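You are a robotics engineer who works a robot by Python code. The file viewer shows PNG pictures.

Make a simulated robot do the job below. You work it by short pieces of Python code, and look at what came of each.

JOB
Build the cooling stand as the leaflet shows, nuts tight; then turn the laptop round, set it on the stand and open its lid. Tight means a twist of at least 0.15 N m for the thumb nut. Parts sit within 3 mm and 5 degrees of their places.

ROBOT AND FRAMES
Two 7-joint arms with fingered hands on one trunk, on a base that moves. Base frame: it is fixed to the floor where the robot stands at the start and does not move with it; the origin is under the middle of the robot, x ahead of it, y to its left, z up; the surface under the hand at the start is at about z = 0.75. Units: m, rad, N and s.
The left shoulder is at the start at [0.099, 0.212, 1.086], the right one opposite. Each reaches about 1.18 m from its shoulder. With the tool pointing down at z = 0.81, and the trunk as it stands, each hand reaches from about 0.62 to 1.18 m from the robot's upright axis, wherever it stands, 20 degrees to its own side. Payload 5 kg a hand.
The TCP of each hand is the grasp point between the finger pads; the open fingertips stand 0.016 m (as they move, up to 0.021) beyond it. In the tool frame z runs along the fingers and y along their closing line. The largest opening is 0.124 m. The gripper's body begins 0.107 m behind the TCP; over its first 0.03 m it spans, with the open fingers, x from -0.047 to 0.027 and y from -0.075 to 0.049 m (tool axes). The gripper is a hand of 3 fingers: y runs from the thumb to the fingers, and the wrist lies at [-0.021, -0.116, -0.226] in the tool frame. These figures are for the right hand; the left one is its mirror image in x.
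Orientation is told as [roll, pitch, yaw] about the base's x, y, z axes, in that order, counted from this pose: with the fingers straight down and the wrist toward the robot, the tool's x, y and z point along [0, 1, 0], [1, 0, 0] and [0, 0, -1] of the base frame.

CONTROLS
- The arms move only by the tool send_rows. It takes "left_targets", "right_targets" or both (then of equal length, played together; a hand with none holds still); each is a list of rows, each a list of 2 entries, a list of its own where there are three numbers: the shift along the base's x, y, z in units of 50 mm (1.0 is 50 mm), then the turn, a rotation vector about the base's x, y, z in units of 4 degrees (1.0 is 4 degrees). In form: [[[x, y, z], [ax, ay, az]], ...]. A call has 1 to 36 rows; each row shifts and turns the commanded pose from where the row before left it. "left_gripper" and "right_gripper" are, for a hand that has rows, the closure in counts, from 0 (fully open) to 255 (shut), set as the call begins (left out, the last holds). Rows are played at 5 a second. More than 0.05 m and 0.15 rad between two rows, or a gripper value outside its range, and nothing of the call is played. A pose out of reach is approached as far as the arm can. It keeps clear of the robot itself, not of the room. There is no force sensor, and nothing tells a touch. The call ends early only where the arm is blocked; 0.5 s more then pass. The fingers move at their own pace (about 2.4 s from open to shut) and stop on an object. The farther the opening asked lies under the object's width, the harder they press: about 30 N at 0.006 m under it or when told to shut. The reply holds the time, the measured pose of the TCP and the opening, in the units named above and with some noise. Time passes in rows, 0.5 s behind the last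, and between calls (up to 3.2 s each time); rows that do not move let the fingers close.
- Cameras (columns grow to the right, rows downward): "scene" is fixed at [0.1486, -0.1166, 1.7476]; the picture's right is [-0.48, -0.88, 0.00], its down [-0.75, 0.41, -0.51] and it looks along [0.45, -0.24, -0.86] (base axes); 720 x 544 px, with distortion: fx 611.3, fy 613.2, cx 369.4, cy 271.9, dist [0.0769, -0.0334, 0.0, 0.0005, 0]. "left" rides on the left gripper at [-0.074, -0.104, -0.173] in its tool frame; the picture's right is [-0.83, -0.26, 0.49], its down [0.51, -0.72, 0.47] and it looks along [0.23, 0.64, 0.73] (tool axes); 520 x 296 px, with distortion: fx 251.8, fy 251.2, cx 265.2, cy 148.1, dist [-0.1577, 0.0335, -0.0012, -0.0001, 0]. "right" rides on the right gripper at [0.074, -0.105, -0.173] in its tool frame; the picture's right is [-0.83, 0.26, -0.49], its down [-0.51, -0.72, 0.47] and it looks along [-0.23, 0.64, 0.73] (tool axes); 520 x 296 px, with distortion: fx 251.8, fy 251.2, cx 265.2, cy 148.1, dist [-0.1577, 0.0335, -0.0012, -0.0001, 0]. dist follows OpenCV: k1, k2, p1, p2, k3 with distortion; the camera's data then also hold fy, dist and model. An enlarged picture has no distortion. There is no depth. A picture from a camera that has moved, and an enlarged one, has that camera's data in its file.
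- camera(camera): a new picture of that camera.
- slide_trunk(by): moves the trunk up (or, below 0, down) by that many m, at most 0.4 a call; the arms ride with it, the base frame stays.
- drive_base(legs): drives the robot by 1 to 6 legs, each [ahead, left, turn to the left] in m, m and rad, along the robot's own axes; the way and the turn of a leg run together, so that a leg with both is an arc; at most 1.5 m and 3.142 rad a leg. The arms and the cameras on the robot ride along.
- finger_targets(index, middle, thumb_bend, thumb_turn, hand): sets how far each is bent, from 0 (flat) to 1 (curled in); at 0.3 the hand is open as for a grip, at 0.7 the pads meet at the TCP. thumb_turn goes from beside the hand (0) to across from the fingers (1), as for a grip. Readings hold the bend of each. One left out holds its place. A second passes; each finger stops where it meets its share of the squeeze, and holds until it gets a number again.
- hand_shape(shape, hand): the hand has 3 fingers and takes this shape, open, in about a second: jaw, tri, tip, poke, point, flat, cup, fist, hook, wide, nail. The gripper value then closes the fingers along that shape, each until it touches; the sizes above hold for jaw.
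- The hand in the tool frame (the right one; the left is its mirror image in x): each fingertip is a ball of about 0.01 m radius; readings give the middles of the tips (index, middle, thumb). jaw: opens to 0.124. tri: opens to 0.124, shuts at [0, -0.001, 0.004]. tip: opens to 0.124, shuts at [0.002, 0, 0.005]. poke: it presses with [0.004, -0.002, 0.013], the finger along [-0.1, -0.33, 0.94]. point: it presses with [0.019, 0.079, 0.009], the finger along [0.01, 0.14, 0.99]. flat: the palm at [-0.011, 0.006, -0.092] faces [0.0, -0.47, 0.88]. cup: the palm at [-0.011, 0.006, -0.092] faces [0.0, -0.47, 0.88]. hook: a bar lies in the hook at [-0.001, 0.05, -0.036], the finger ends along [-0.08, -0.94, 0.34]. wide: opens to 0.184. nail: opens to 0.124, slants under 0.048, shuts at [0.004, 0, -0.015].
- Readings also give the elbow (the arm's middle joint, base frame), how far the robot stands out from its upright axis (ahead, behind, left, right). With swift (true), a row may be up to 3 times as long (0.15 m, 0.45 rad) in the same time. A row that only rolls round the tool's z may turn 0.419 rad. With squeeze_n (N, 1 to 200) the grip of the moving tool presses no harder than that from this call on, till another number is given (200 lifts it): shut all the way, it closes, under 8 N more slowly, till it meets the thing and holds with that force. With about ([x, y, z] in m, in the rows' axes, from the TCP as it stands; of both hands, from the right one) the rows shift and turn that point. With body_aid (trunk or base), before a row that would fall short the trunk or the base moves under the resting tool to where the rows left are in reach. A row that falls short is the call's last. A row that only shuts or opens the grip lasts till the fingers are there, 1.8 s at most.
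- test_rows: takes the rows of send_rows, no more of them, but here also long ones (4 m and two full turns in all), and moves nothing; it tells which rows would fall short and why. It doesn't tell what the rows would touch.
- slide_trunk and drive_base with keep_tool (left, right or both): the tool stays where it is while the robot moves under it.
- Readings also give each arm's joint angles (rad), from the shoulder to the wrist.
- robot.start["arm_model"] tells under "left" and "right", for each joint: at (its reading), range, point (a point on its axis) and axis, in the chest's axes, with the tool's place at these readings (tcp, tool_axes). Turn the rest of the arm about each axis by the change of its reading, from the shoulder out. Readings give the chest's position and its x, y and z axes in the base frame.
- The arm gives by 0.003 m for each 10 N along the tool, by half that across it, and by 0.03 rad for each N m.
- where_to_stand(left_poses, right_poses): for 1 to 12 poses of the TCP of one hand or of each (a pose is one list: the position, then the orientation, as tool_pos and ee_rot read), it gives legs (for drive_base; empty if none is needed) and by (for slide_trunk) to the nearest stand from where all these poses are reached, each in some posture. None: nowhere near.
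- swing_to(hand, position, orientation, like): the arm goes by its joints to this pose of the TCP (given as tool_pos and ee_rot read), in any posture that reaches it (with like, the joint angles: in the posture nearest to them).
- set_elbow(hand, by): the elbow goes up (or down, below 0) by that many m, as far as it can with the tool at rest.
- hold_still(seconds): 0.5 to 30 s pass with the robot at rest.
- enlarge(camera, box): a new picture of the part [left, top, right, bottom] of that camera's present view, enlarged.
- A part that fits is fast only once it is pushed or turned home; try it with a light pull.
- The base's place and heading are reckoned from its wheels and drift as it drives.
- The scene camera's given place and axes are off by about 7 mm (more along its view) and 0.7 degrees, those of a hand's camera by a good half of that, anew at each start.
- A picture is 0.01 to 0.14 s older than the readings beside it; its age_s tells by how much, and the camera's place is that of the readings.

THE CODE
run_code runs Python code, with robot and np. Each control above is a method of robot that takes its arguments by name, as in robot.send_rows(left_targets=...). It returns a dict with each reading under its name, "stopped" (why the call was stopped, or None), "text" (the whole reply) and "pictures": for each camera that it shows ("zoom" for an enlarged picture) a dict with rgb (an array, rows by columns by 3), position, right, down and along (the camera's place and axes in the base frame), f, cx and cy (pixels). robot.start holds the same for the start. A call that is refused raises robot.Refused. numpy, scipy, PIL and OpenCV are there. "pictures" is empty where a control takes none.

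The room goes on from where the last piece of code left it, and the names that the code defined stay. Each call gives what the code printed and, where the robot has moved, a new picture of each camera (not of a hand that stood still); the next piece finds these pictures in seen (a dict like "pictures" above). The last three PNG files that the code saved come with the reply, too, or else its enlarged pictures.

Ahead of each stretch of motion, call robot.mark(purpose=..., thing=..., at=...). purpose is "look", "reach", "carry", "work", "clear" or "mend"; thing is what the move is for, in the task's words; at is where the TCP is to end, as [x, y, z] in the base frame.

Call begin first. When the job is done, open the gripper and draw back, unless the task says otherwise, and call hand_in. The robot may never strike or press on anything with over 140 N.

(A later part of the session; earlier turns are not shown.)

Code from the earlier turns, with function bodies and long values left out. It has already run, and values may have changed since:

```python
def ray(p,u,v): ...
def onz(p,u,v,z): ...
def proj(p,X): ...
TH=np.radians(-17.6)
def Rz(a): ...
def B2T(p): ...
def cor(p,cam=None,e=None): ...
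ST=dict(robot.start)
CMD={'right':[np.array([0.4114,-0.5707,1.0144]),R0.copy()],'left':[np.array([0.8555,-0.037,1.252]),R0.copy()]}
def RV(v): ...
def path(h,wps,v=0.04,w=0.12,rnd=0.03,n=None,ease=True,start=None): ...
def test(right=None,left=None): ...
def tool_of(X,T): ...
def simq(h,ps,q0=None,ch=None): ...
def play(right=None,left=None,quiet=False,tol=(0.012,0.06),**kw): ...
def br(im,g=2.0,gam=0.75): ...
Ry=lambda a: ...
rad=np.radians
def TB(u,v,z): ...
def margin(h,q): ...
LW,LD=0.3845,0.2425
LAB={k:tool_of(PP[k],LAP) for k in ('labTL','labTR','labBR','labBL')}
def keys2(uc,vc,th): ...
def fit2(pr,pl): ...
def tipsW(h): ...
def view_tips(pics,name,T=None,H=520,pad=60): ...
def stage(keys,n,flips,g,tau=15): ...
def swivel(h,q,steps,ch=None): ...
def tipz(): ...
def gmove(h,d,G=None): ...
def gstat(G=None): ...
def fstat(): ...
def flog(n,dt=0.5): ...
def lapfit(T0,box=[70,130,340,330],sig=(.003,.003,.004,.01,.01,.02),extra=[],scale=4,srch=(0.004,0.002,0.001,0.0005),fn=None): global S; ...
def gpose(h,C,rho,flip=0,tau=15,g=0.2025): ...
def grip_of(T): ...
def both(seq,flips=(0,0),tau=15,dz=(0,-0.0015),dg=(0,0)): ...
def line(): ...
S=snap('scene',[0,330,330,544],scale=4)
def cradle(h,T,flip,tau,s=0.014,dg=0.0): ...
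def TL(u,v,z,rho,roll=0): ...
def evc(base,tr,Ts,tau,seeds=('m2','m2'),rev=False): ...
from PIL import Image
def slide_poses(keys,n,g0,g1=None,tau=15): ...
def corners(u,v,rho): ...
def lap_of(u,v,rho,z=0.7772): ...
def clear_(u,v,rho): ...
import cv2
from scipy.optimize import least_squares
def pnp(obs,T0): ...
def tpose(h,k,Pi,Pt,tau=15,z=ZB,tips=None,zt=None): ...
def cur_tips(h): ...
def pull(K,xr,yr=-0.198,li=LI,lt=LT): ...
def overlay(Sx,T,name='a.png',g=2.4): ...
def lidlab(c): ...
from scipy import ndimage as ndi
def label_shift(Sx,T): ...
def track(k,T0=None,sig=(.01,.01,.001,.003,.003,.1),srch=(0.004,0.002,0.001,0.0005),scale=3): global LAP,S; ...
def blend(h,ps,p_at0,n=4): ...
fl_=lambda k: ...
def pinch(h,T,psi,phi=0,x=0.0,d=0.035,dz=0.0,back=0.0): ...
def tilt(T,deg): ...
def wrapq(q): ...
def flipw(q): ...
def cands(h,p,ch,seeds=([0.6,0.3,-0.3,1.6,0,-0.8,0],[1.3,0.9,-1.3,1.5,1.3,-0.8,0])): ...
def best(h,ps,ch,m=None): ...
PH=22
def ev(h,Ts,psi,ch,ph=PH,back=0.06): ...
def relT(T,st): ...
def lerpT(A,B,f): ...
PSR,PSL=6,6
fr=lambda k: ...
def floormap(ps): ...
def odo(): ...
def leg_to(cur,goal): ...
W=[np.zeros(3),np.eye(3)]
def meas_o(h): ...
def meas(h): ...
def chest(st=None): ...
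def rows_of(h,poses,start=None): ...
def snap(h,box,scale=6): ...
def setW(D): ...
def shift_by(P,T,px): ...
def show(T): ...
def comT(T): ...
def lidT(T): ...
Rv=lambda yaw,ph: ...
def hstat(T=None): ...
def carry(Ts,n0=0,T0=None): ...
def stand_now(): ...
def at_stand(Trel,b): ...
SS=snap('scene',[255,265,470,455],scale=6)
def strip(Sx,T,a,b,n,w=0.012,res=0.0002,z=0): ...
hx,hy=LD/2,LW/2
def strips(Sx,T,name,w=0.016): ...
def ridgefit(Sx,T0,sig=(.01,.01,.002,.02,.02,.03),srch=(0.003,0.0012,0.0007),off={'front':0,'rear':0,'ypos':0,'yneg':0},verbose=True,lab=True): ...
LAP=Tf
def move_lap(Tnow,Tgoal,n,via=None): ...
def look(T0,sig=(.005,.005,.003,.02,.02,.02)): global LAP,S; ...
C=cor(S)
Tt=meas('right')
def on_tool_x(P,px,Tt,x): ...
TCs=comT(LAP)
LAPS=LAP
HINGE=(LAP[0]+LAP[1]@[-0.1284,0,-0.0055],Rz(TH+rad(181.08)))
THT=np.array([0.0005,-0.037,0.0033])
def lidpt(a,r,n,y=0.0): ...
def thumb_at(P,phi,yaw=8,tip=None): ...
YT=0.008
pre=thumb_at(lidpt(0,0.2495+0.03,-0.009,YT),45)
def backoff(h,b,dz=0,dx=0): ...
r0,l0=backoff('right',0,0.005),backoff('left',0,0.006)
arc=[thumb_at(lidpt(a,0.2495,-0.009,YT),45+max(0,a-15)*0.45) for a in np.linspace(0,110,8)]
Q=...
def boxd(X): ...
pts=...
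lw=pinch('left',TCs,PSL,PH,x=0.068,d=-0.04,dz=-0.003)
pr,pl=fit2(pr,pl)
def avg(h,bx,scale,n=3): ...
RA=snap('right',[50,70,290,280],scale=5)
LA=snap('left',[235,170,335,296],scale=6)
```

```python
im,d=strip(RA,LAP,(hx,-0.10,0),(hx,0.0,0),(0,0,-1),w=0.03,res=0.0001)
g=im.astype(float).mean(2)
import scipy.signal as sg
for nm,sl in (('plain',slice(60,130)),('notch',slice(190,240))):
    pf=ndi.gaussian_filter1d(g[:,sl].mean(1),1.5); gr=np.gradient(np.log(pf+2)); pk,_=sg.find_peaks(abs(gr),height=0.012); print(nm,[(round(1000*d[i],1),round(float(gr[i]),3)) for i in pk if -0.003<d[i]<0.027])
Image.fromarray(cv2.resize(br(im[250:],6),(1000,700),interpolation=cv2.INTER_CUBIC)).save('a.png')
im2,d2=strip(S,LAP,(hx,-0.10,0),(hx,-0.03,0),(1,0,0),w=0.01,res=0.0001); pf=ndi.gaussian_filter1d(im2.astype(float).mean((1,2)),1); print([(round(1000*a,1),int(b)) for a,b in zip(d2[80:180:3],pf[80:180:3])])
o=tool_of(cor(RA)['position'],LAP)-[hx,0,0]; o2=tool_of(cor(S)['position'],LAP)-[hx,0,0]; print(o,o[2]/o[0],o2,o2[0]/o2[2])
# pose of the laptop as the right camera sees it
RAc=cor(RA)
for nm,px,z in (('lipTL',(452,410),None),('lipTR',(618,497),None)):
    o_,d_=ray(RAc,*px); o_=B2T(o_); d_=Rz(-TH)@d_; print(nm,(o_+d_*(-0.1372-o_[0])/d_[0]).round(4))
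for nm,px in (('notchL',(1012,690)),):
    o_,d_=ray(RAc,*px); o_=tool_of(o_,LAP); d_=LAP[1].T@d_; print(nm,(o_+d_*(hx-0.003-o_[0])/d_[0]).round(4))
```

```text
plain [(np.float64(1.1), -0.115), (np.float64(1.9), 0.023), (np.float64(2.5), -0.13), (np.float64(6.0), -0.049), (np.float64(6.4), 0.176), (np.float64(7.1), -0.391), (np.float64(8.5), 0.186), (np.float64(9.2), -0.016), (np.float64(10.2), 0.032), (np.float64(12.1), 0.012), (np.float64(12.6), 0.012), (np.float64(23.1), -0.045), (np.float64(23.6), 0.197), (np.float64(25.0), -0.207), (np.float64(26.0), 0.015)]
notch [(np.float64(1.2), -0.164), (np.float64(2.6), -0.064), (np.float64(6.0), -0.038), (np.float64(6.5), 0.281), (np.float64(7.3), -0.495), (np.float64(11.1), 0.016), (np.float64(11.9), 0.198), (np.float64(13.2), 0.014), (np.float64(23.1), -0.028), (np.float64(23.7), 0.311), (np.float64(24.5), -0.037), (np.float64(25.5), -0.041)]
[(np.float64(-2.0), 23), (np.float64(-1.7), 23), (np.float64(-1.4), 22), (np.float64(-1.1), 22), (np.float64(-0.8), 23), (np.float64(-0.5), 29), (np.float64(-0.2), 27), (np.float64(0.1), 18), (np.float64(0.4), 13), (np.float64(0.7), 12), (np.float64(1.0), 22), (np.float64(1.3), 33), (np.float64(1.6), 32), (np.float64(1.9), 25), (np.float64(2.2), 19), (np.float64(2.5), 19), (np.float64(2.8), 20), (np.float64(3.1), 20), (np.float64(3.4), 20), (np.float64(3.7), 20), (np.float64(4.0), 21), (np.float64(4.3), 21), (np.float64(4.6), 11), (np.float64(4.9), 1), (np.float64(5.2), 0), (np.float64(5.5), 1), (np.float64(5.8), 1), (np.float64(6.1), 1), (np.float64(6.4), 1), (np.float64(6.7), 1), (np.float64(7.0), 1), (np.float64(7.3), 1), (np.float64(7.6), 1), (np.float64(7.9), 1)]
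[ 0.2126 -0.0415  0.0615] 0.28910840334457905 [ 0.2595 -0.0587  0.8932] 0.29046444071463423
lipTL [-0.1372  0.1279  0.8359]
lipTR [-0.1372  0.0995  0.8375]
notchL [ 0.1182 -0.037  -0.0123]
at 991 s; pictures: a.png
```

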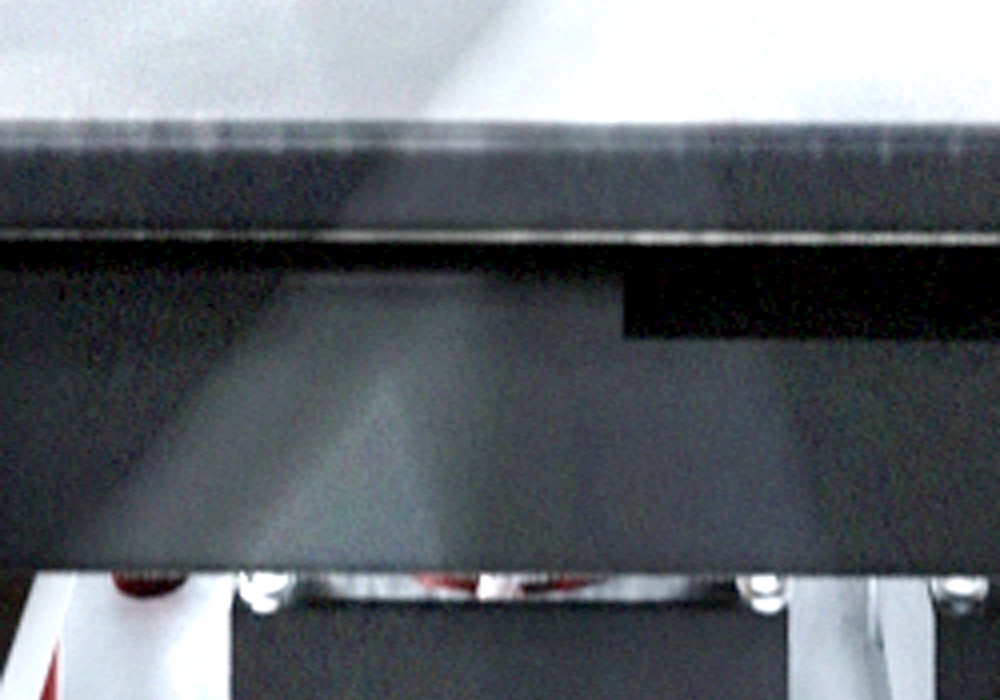

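```python
RB=snap('right',[315,245,410,296],scale=6); Image.fromarray(br(RB['rgb'],4)).resize((RB['rgb'].shape[1]*3//2,RB['rgb'].shape[0]*3//2),Image.LANCZOS).save('a.png'); print(RB['rgb'].shape)
RC=snap('right',[60,85,146,190],scale=6); Image.fromarray(br(RC['rgb'],2.5)).resize((RC['rgb'].shape[1]*3//2,RC['rgb'].shape[0]*3//2),Image.LANCZOS).save('b.png'); print(RC['rgb'].shape)
a=cv2.resize(br(SS['rgb'][1010:1120,170:320],1.6),None,fx=5,fy=5,interpolation=cv2.INTER_CUBIC); b=cv2.resize(br(SS['rgb'][810:920,1100:1250],1.6),None,fx=5,fy=5,interpolation=cv2.INTER_CUBIC)
Image.fromarray(np.hstack([a,b])).save('c.png')
```

```text
(402, 748, 3)
(746, 658, 3)
at 991 s; pictures: a.png, b.png, c.png
```

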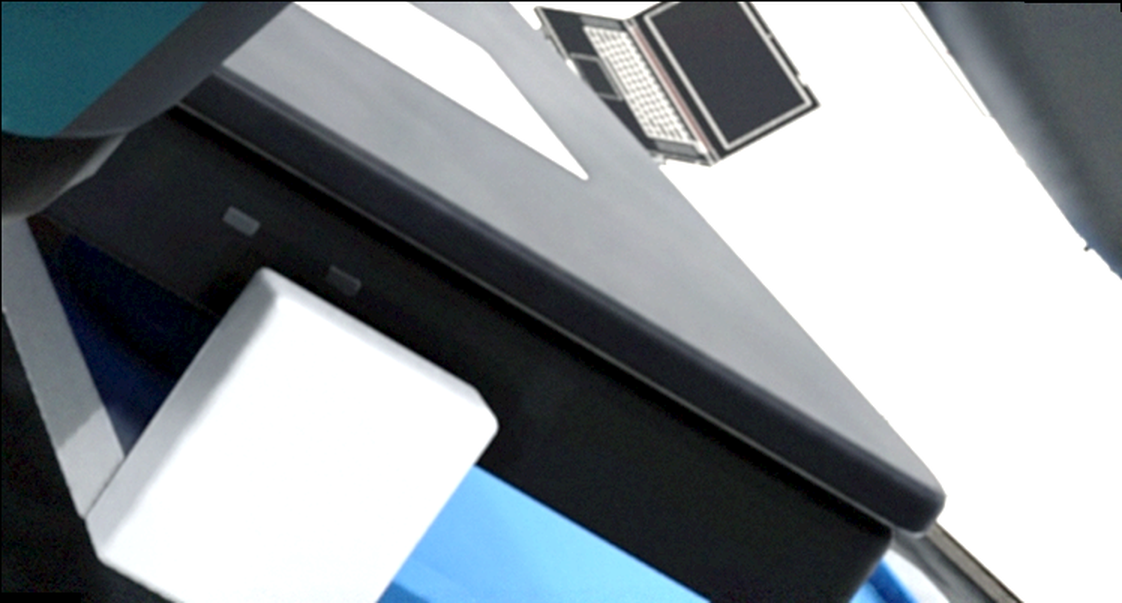

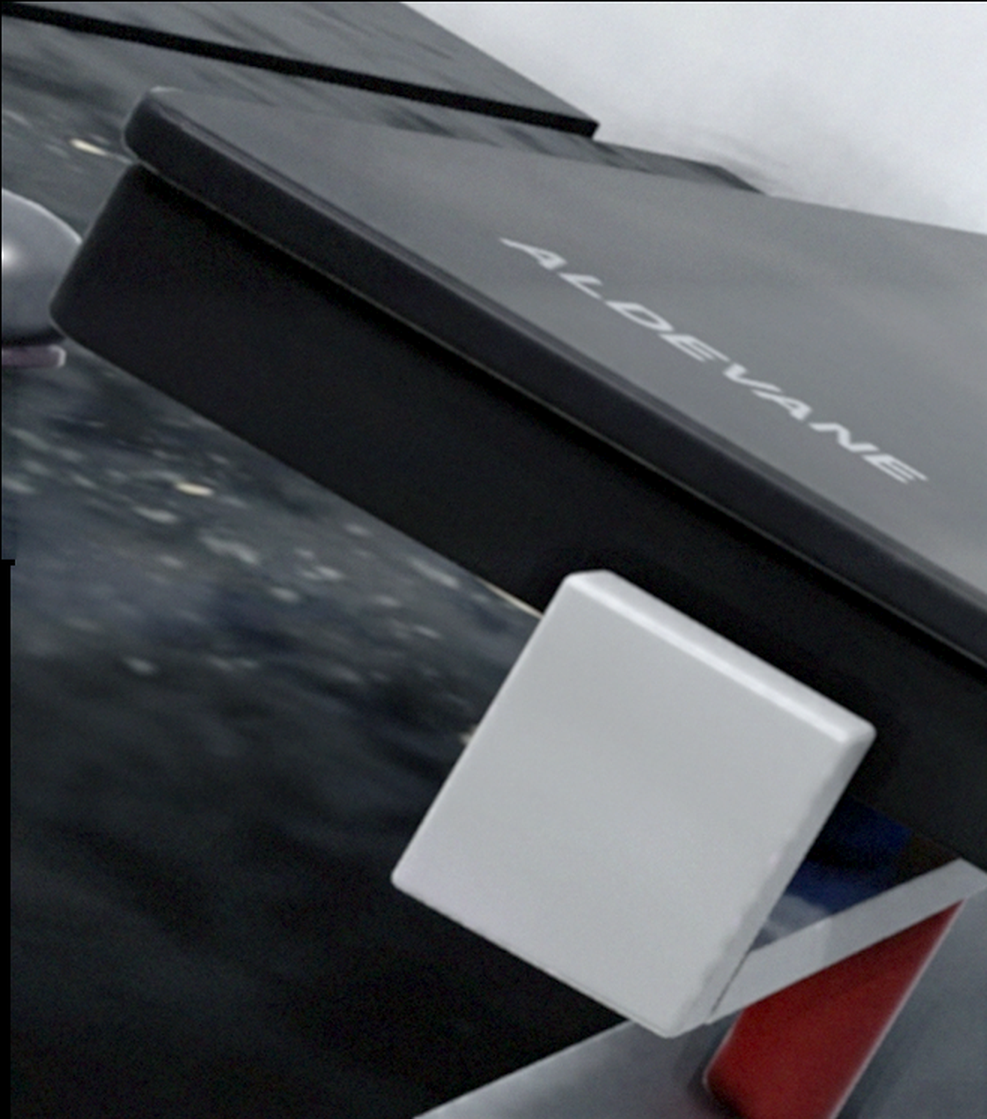

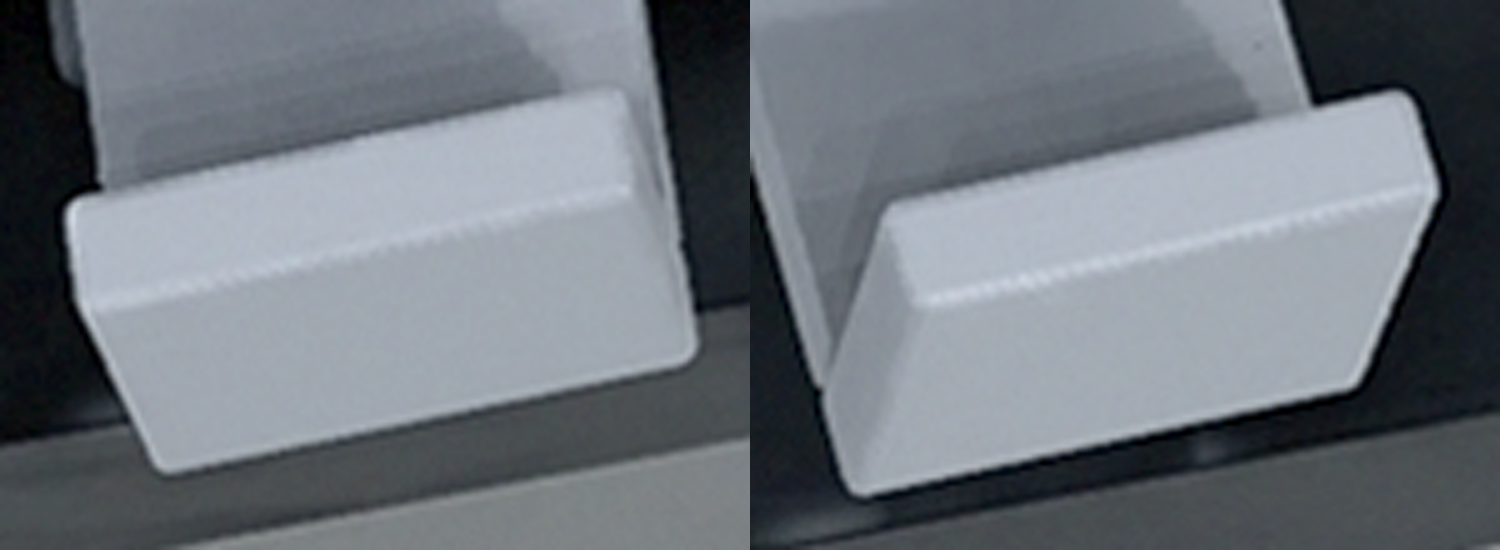

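```python
SSc=cor(SS); RBc,RCc=cor(RB),cor(RC); u15=lambda a,b:((a+0.5)/1.5-0.5,(b+0.5)/1.5-0.5)
ob=[(RCc,onz(SSc,240.0,1049.2,0.836),u15(724,655)),(RBc,onz(SSc,1182.6,848.6,0.836),u15(379,343)),(RBc,LAP[0]+LAP[1]@LAB['labTL'],u15(590,182))]
for a,b in zip([(491,886),(540,878),(524,929),(811,820),(860,812),(846,862)],[(775,909),(831,939),(784,954),(1140,1113),(1189,1140),(1163,1162)]): ob.append((RAc,onz(SSc,*a,0.756),b))
P0=meas('right')[0]; lidtop=[(RAc,LAP[0]+LAP[1]@[hx,y,0],proj(RAc,LAP[0]+LAP[1]@[hx,y,-0.0011])) for y in (-0.06,)]
def res(x):
    Rr=RV(x[3:]); r=[]
    for p,X,px in ob+lidtop:
        Xo=P0+Rr.T@(X-P0-x[:3]); r+=list((proj(p,Xo)-px)*np.linalg.norm(X-p['position'])/p['f']/0.0004)
    return np.r_[r,x[:3]/[0.005,0.005,0.002],x[3:]/[0.004,0.004,0.015]]
s=least_squares(res,np.zeros(6),x_scale=0.01); print((1000*Rz(TH).T@s.x[:3]).round(2),(1000*Rz(TH).T@s.x[3:]).round(1),(res(s.x)[:-6]*0.4).round(1)); print('sd',(1000*np.sqrt(np.diag(np.linalg.inv(s.jac.T@s.jac)))).round(2))
DX=s.x; th=meas('right')[0]+meas('right')[1]@np.array(ST['right_fingertips'][2]); tht=P0+DX[:3]+RV(DX[3:])@(th-P0)
print('thumb in hinge frame',tool_of(th,HINGE).round(4),tool_of(tht,HINGE).round(4))
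```

```text
[-0.93 -1.16  1.47] [-6.3 12.9 -4.4] [ 1.1 -0.2  0.6 -0.1 -0.1 -0.4  0.5  0.2  0.3  0.8 -0.3  1.  -0.7 -1.   0.2 -0.1 -0.7  0.7 -0.9 -1. ]
sd [0.47 0.3  0.23 1.65 2.37 3.88]
thumb in hinge frame [ 0.2834  0.0095 -0.0094] [ 0.2847  0.0107 -0.0076]
at 991 s; pictures: none, as the robot has not moved
```

```python
setW((Rz(TH)@np.array([-0.001,-0.001,0.0012]),np.eye(3)))
THT=np.array(ST['right_fingertips'][2])
def thumb_h(): p,R=meas('right'); return tool_of(p+R@np.array(ST['right_fingertips'][2]),HINGE)
def thumb_c(): p,R=CMD['right']; return tool_of(p+R@THT,HINGE)
OFF=HINGE[1]@(thumb_c()-thumb_h()); print(thumb_h(),thumb_c())
def tpo(a,r,n,phi): p,R=thumb_at(lidpt(a,r,n,YT),phi); return (p+OFF,R)
def tstat(tag=''):
    m=thumb_h(); e=m-(thumb_c()-HINGE[1].T@OFF); print(tag,'thumb',(1000*m).round(1),'err',(1000*e).round(1),'tip',ST['right_fingertips'][2],'t',ST['time_s'])
robot.mark(purpose='reach',thing='laptop lid',at=[float(x) for x in W[1].T@(tpo(0,0.256,-0.0085,45)[0]-W[0])])
play(path('right',[tpo(0,0.2615,-0.0085,45)],n=4),quiet=True); tstat('near')
OFF=HINGE[1]@(thumb_c()-thumb_h())
play(path('right',[tpo(0,0.2555,-0.0085,45)],n=3),quiet=True); tstat('touch')
look(LAPS)
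RA=snap('right',[200,190,290,280],scale=6); Image.fromarray(br(RA['rgb'],4)).save('b.png')
```

```text
[ 0.2844  0.0104 -0.0082] [ 0.2806  0.0093 -0.008 ]
near thumb [261.6   7.2  -7.1] err [ 0.1 -0.8  1.4] tip [0.0002, -0.0372, 0.0034] t 991.9
touch thumb [257.4   9.8  -9.7] err [ 1.9  1.8 -1.2] tip [-0.0006, -0.0389, 0.0041] t 992.9
{'front': (20, 0.0), 'rear': (22, -0.01), 'ypos': (15, 0.0), 'yneg': (15, 0.0), 'lab0': (4, 0.01), 'lab1': (2, -0.25), 'lab2': (4, 0.24), 'lab3': (2, 0.05)} mad 0.01
[ 0.003  -0.0043  0.8511] 181.08 [-0.13 -0.09 -0.  ]
from goal mm [0.  0.2 4.7] deg [-0.13 -0.09 -0.02]
at 993 s; pictures: scene, right, a.png, b.png
```

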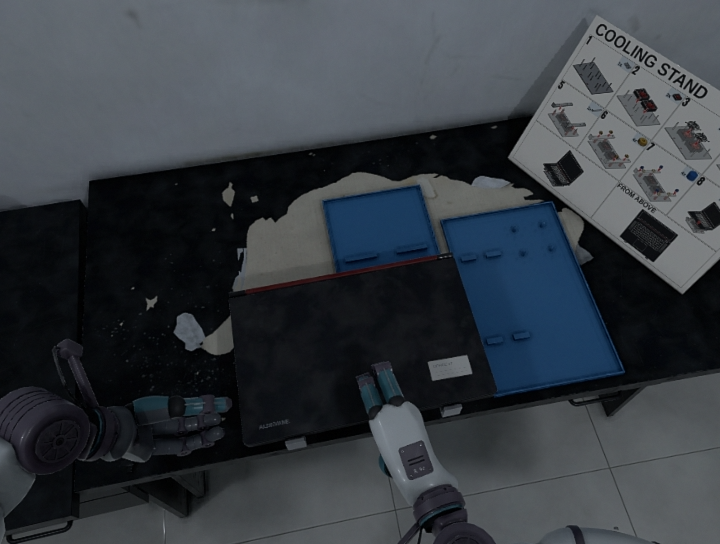

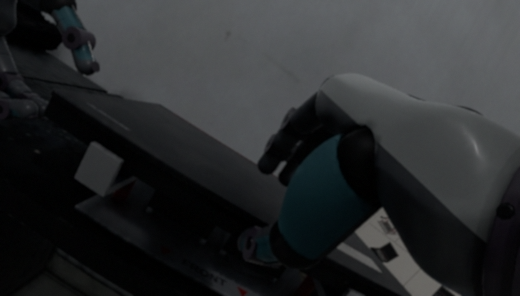

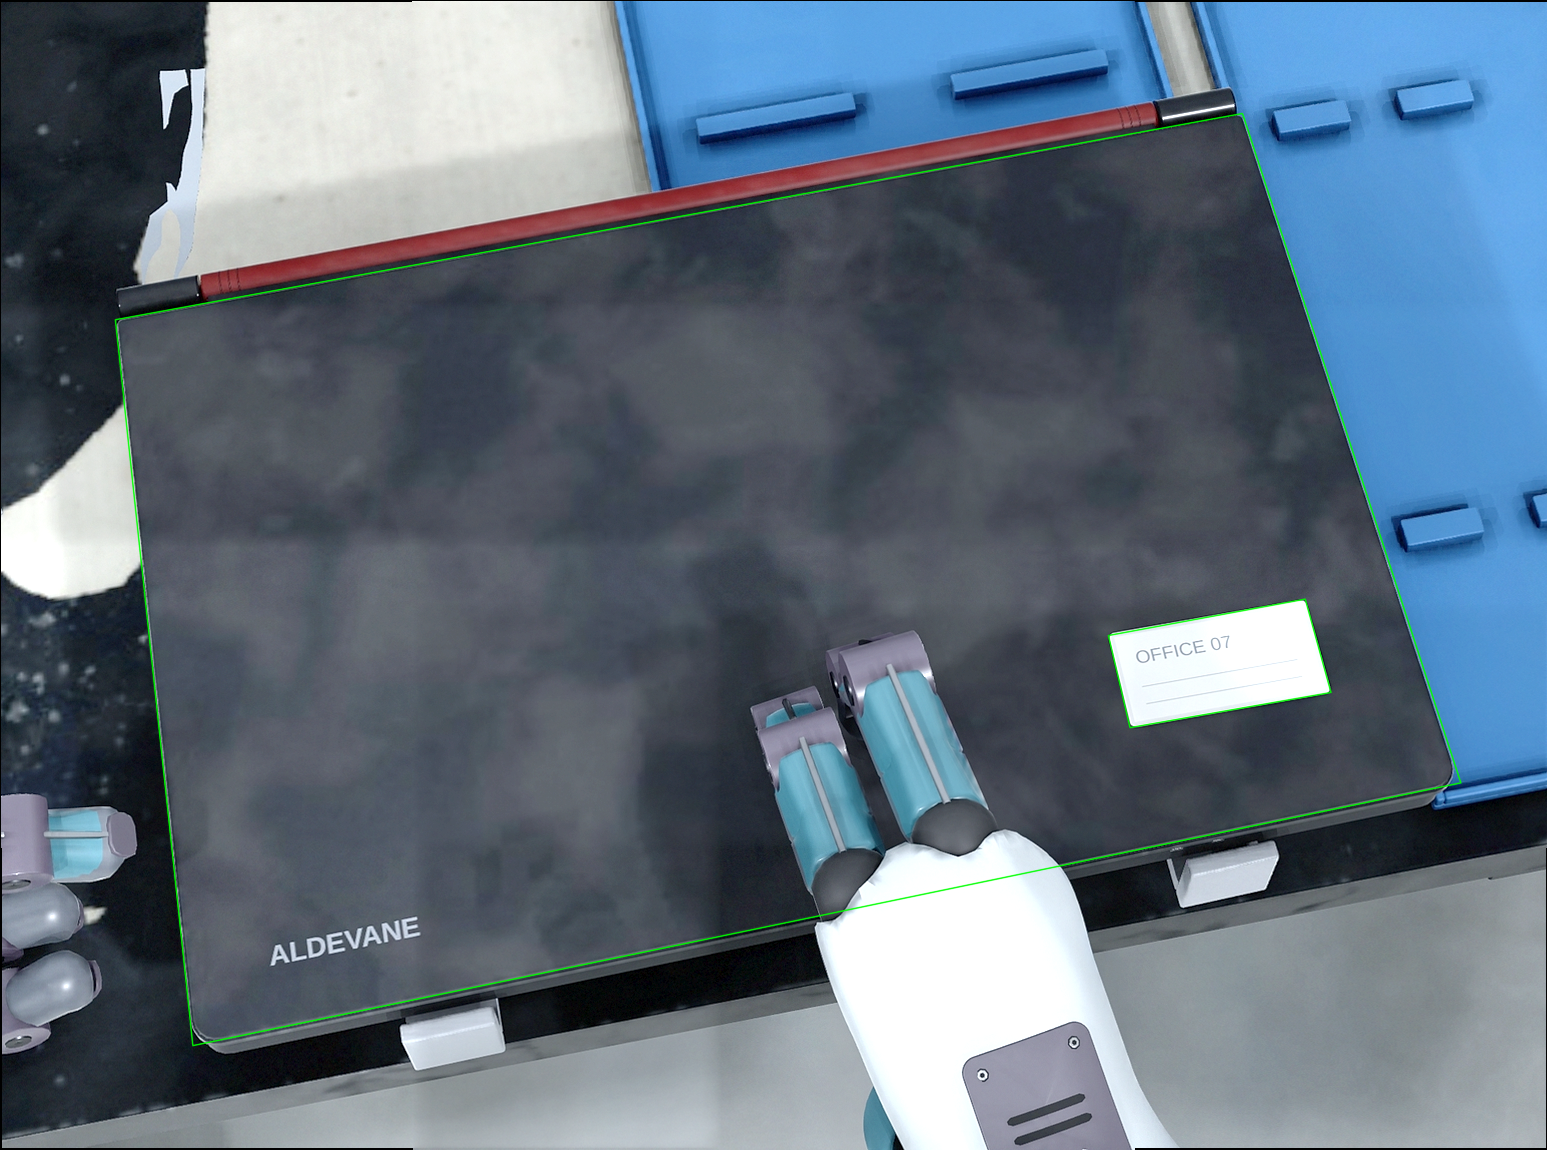

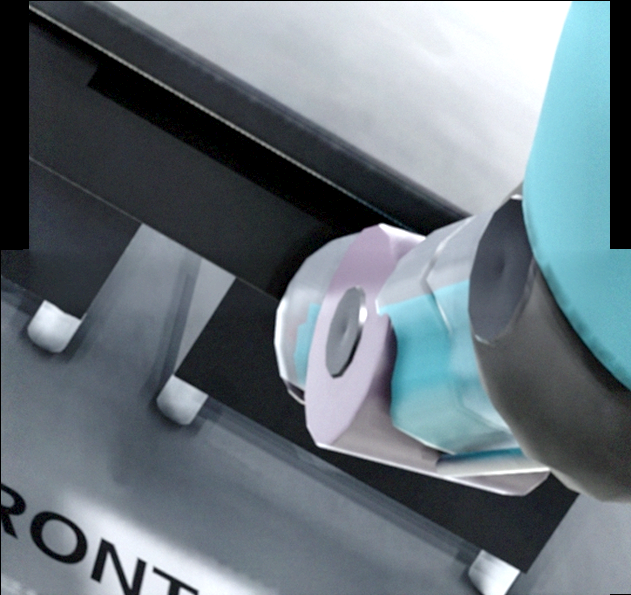

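```python
def edge_path(a,pre=0.0024):
    E=lidpt(a,0.2496,-0.0006,YT); return E+HINGE[1]@[0.0073-pre,0,-0.0061]
def tw(P,phi=45): p,R=thumb_at(P,phi); return (p+OFF,R)
pr=[tpo(0,0.2548,-0.0072,45)]+[tw(edge_path(a)) for a in (0.3,0.8,1.5,2.3,3.1,3.7,4.0)]
robot.mark(purpose='work',thing='laptop lid',at=[float(x) for x in W[1].T@(pr[-1][0]-W[0])])
play(pr,quiet=True); tstat('4deg')
def lid_at(a,H=None):
    H=H or HINGE; Ra=H[1]@Ry(-rad(a)); return (H[0]+Ra@[0.1284,0,0.0055],Ra)
RA=snap('right',[50,70,290,290],scale=4); Image.fromarray(br(RA['rgb'],5)).save('b.png')
LA=snap('left',[235,110,500,296],scale=3); Image.fromarray(br(LA['rgb'],3.5)).save('c.png')
S=snap('scene',[205,235,515,465],scale=4); overlay(S,lid_at(3),'a.png')
```

```text
4deg thumb [259.6   8.6   8.4] err [ 5.6  0.6 -2.3] tip [-0.0001, -0.039, 0.0031] t 994.9
at 995 s; pictures: scene, right, b.png, c.png, a.png
```

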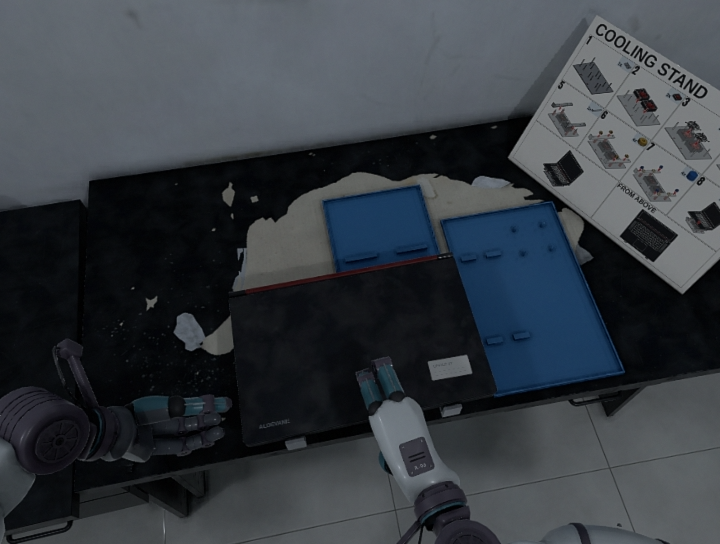

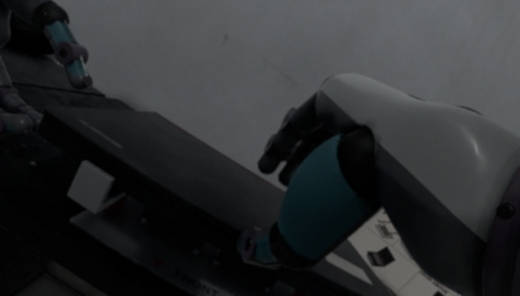

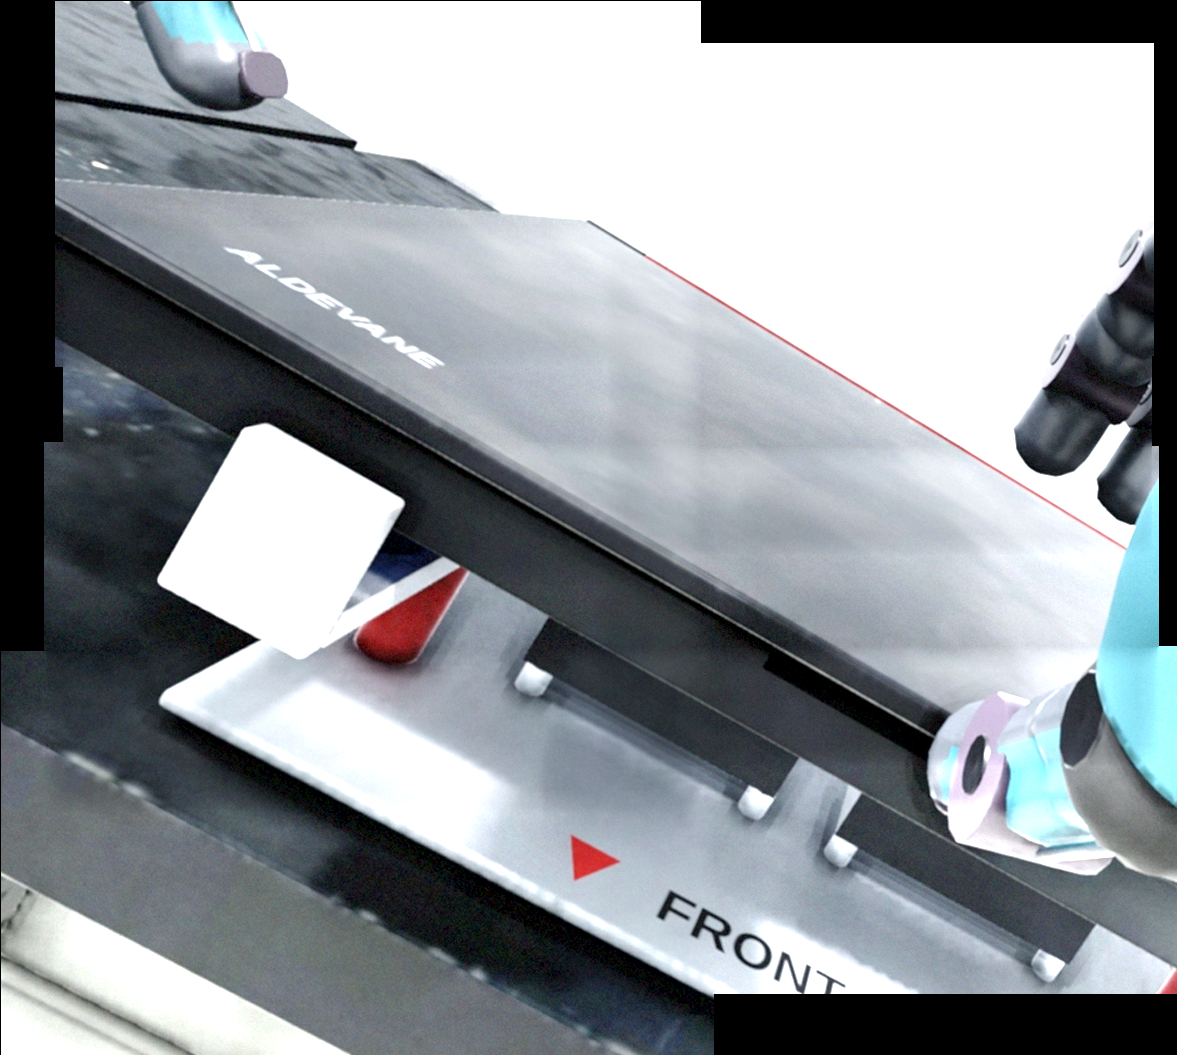

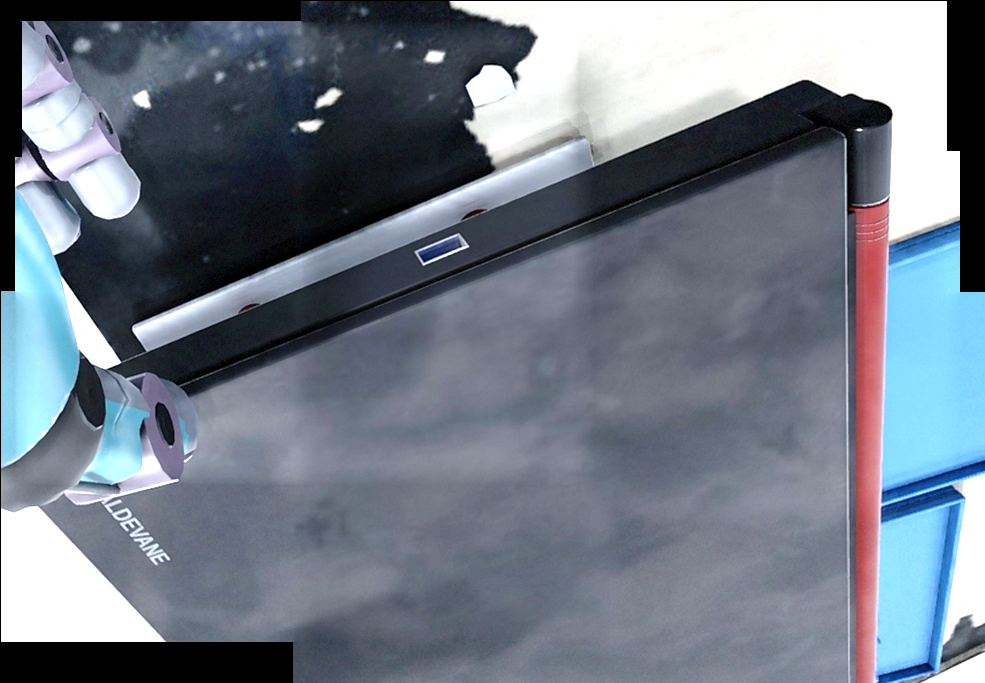

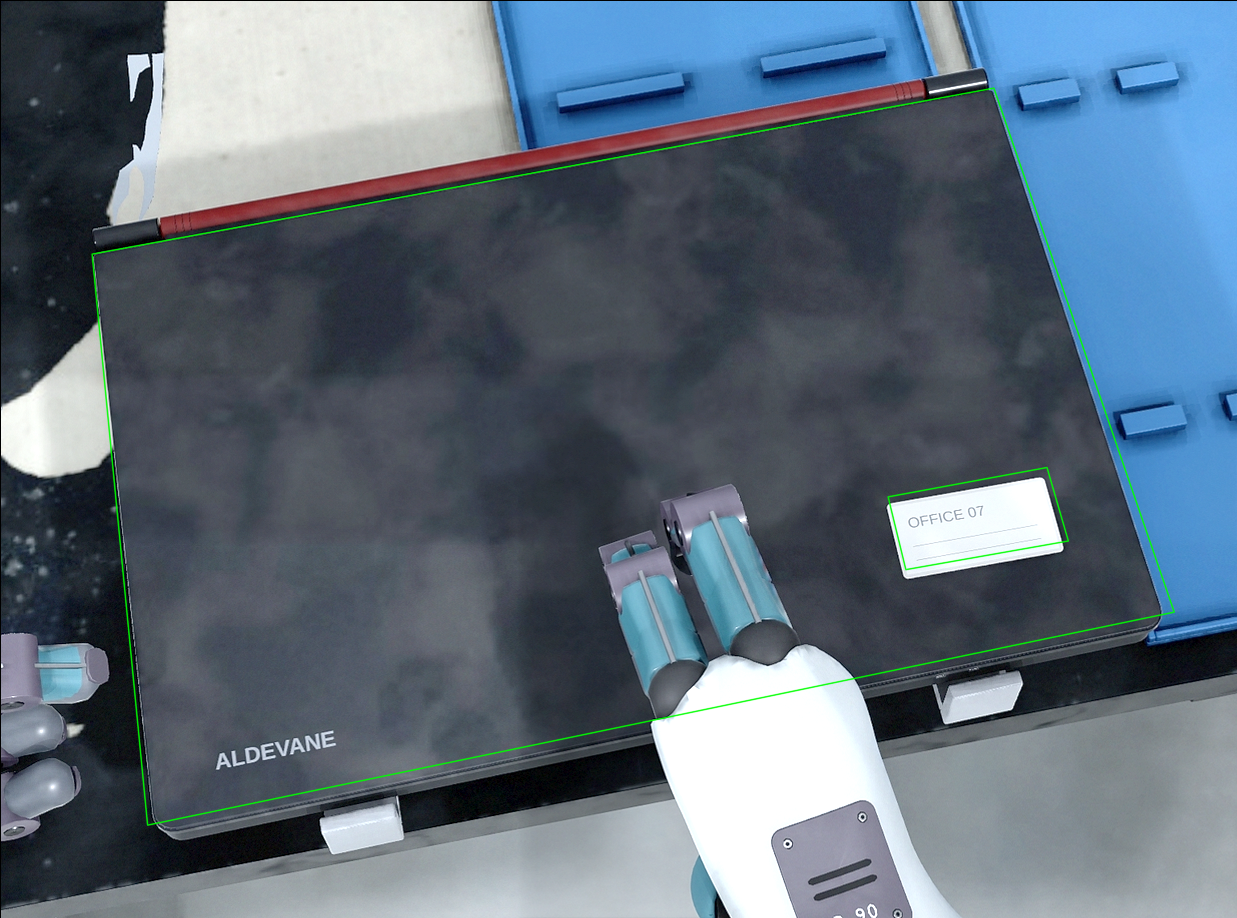

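```python
look(LAPS)
RAc=cor(RA); Tn=meas('right')
for nm,px,x in (('DIP',(1062,350),0.0077+0.0095),('PIP',(1132,247),0.0077+0.0105)): print(nm,(1000*on_tool_x(RAc,px,Tn,x)).round(1))
print(ST['right_fingertips'])
print('pinch DIP idx',(1000*on_tool_x(C,(1368,428),Tt,0.007-0.0095)).round(1),'mid',(1000*on_tool_x(C,(1393,513),Tt,-0.016-0.0095)).round(1))
RN=snap('right',[0,40,130,135],scale=6); RNc=cor(RN); Tl=meas('left'); im=br(RN['rgb'],4).copy()
for k,t in enumerate(ST['left_fingertips']):
    for ang in range(0,360,15):
        X=Tl[0]+Tl[1]@(np.array(t)+0.01*np.array([0,np.cos(rad(ang)),np.sin(rad(ang))])); cv2.circle(im,tuple(int(a) for a in proj(RNc,X)),1,(255,0,0),-1)
    cv2.line(im,tuple(int(a) for a in proj(RNc,Tl[0]+Tl[1]@np.array(t))),tuple(int(a) for a in proj(RNc,Tl[0]+Tl[1]@(np.array(t)+[0,0,0.02]))),(0,255,0),1)
Image.fromarray(im).resize((im.shape[1]*3//2,im.shape[0]*3//2),Image.LANCZOS).save('b.png'); print(Tl[1].T@(RNc['position']-Tl[0]))
SN_=snap('scene',[150,385,250,460],scale=6); Image.fromarray(br(SN_['rgb'],2.5)).resize((1440,1088),Image.LANCZOS).save('c.png')
```

```text
{'front': (20, 0.01), 'rear': (22, -0.01), 'ypos': (15, 0.01), 'yneg': (15, 0.0), 'lab0': (4, 0.02), 'lab1': (2, -0.24), 'lab2': (4, 0.23), 'lab3': (2, 0.04)} mad 0.01
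[ 0.0034 -0.0042  0.8511] 181.09 [-0.13 -0.14 -0.  ]
from goal mm [0.4 0.2 4.7] deg [-0.13 -0.14 -0.01]
DIP [17.2 52.3 -1.7]
PIP [ 18.2  67.  -27.5]
[[0.0077, 0.0359, 0.0045], [-0.0163, 0.036, 0.0055], [-0.0001, -0.039, 0.0031]]
pinch DIP idx [ -2.5  27.6 -46.6] mid [-25.5  50.1 -42.8]
[ 0.2648 -0.1442  0.1157]
at 995 s; pictures: a.png, b.png, c.png
```

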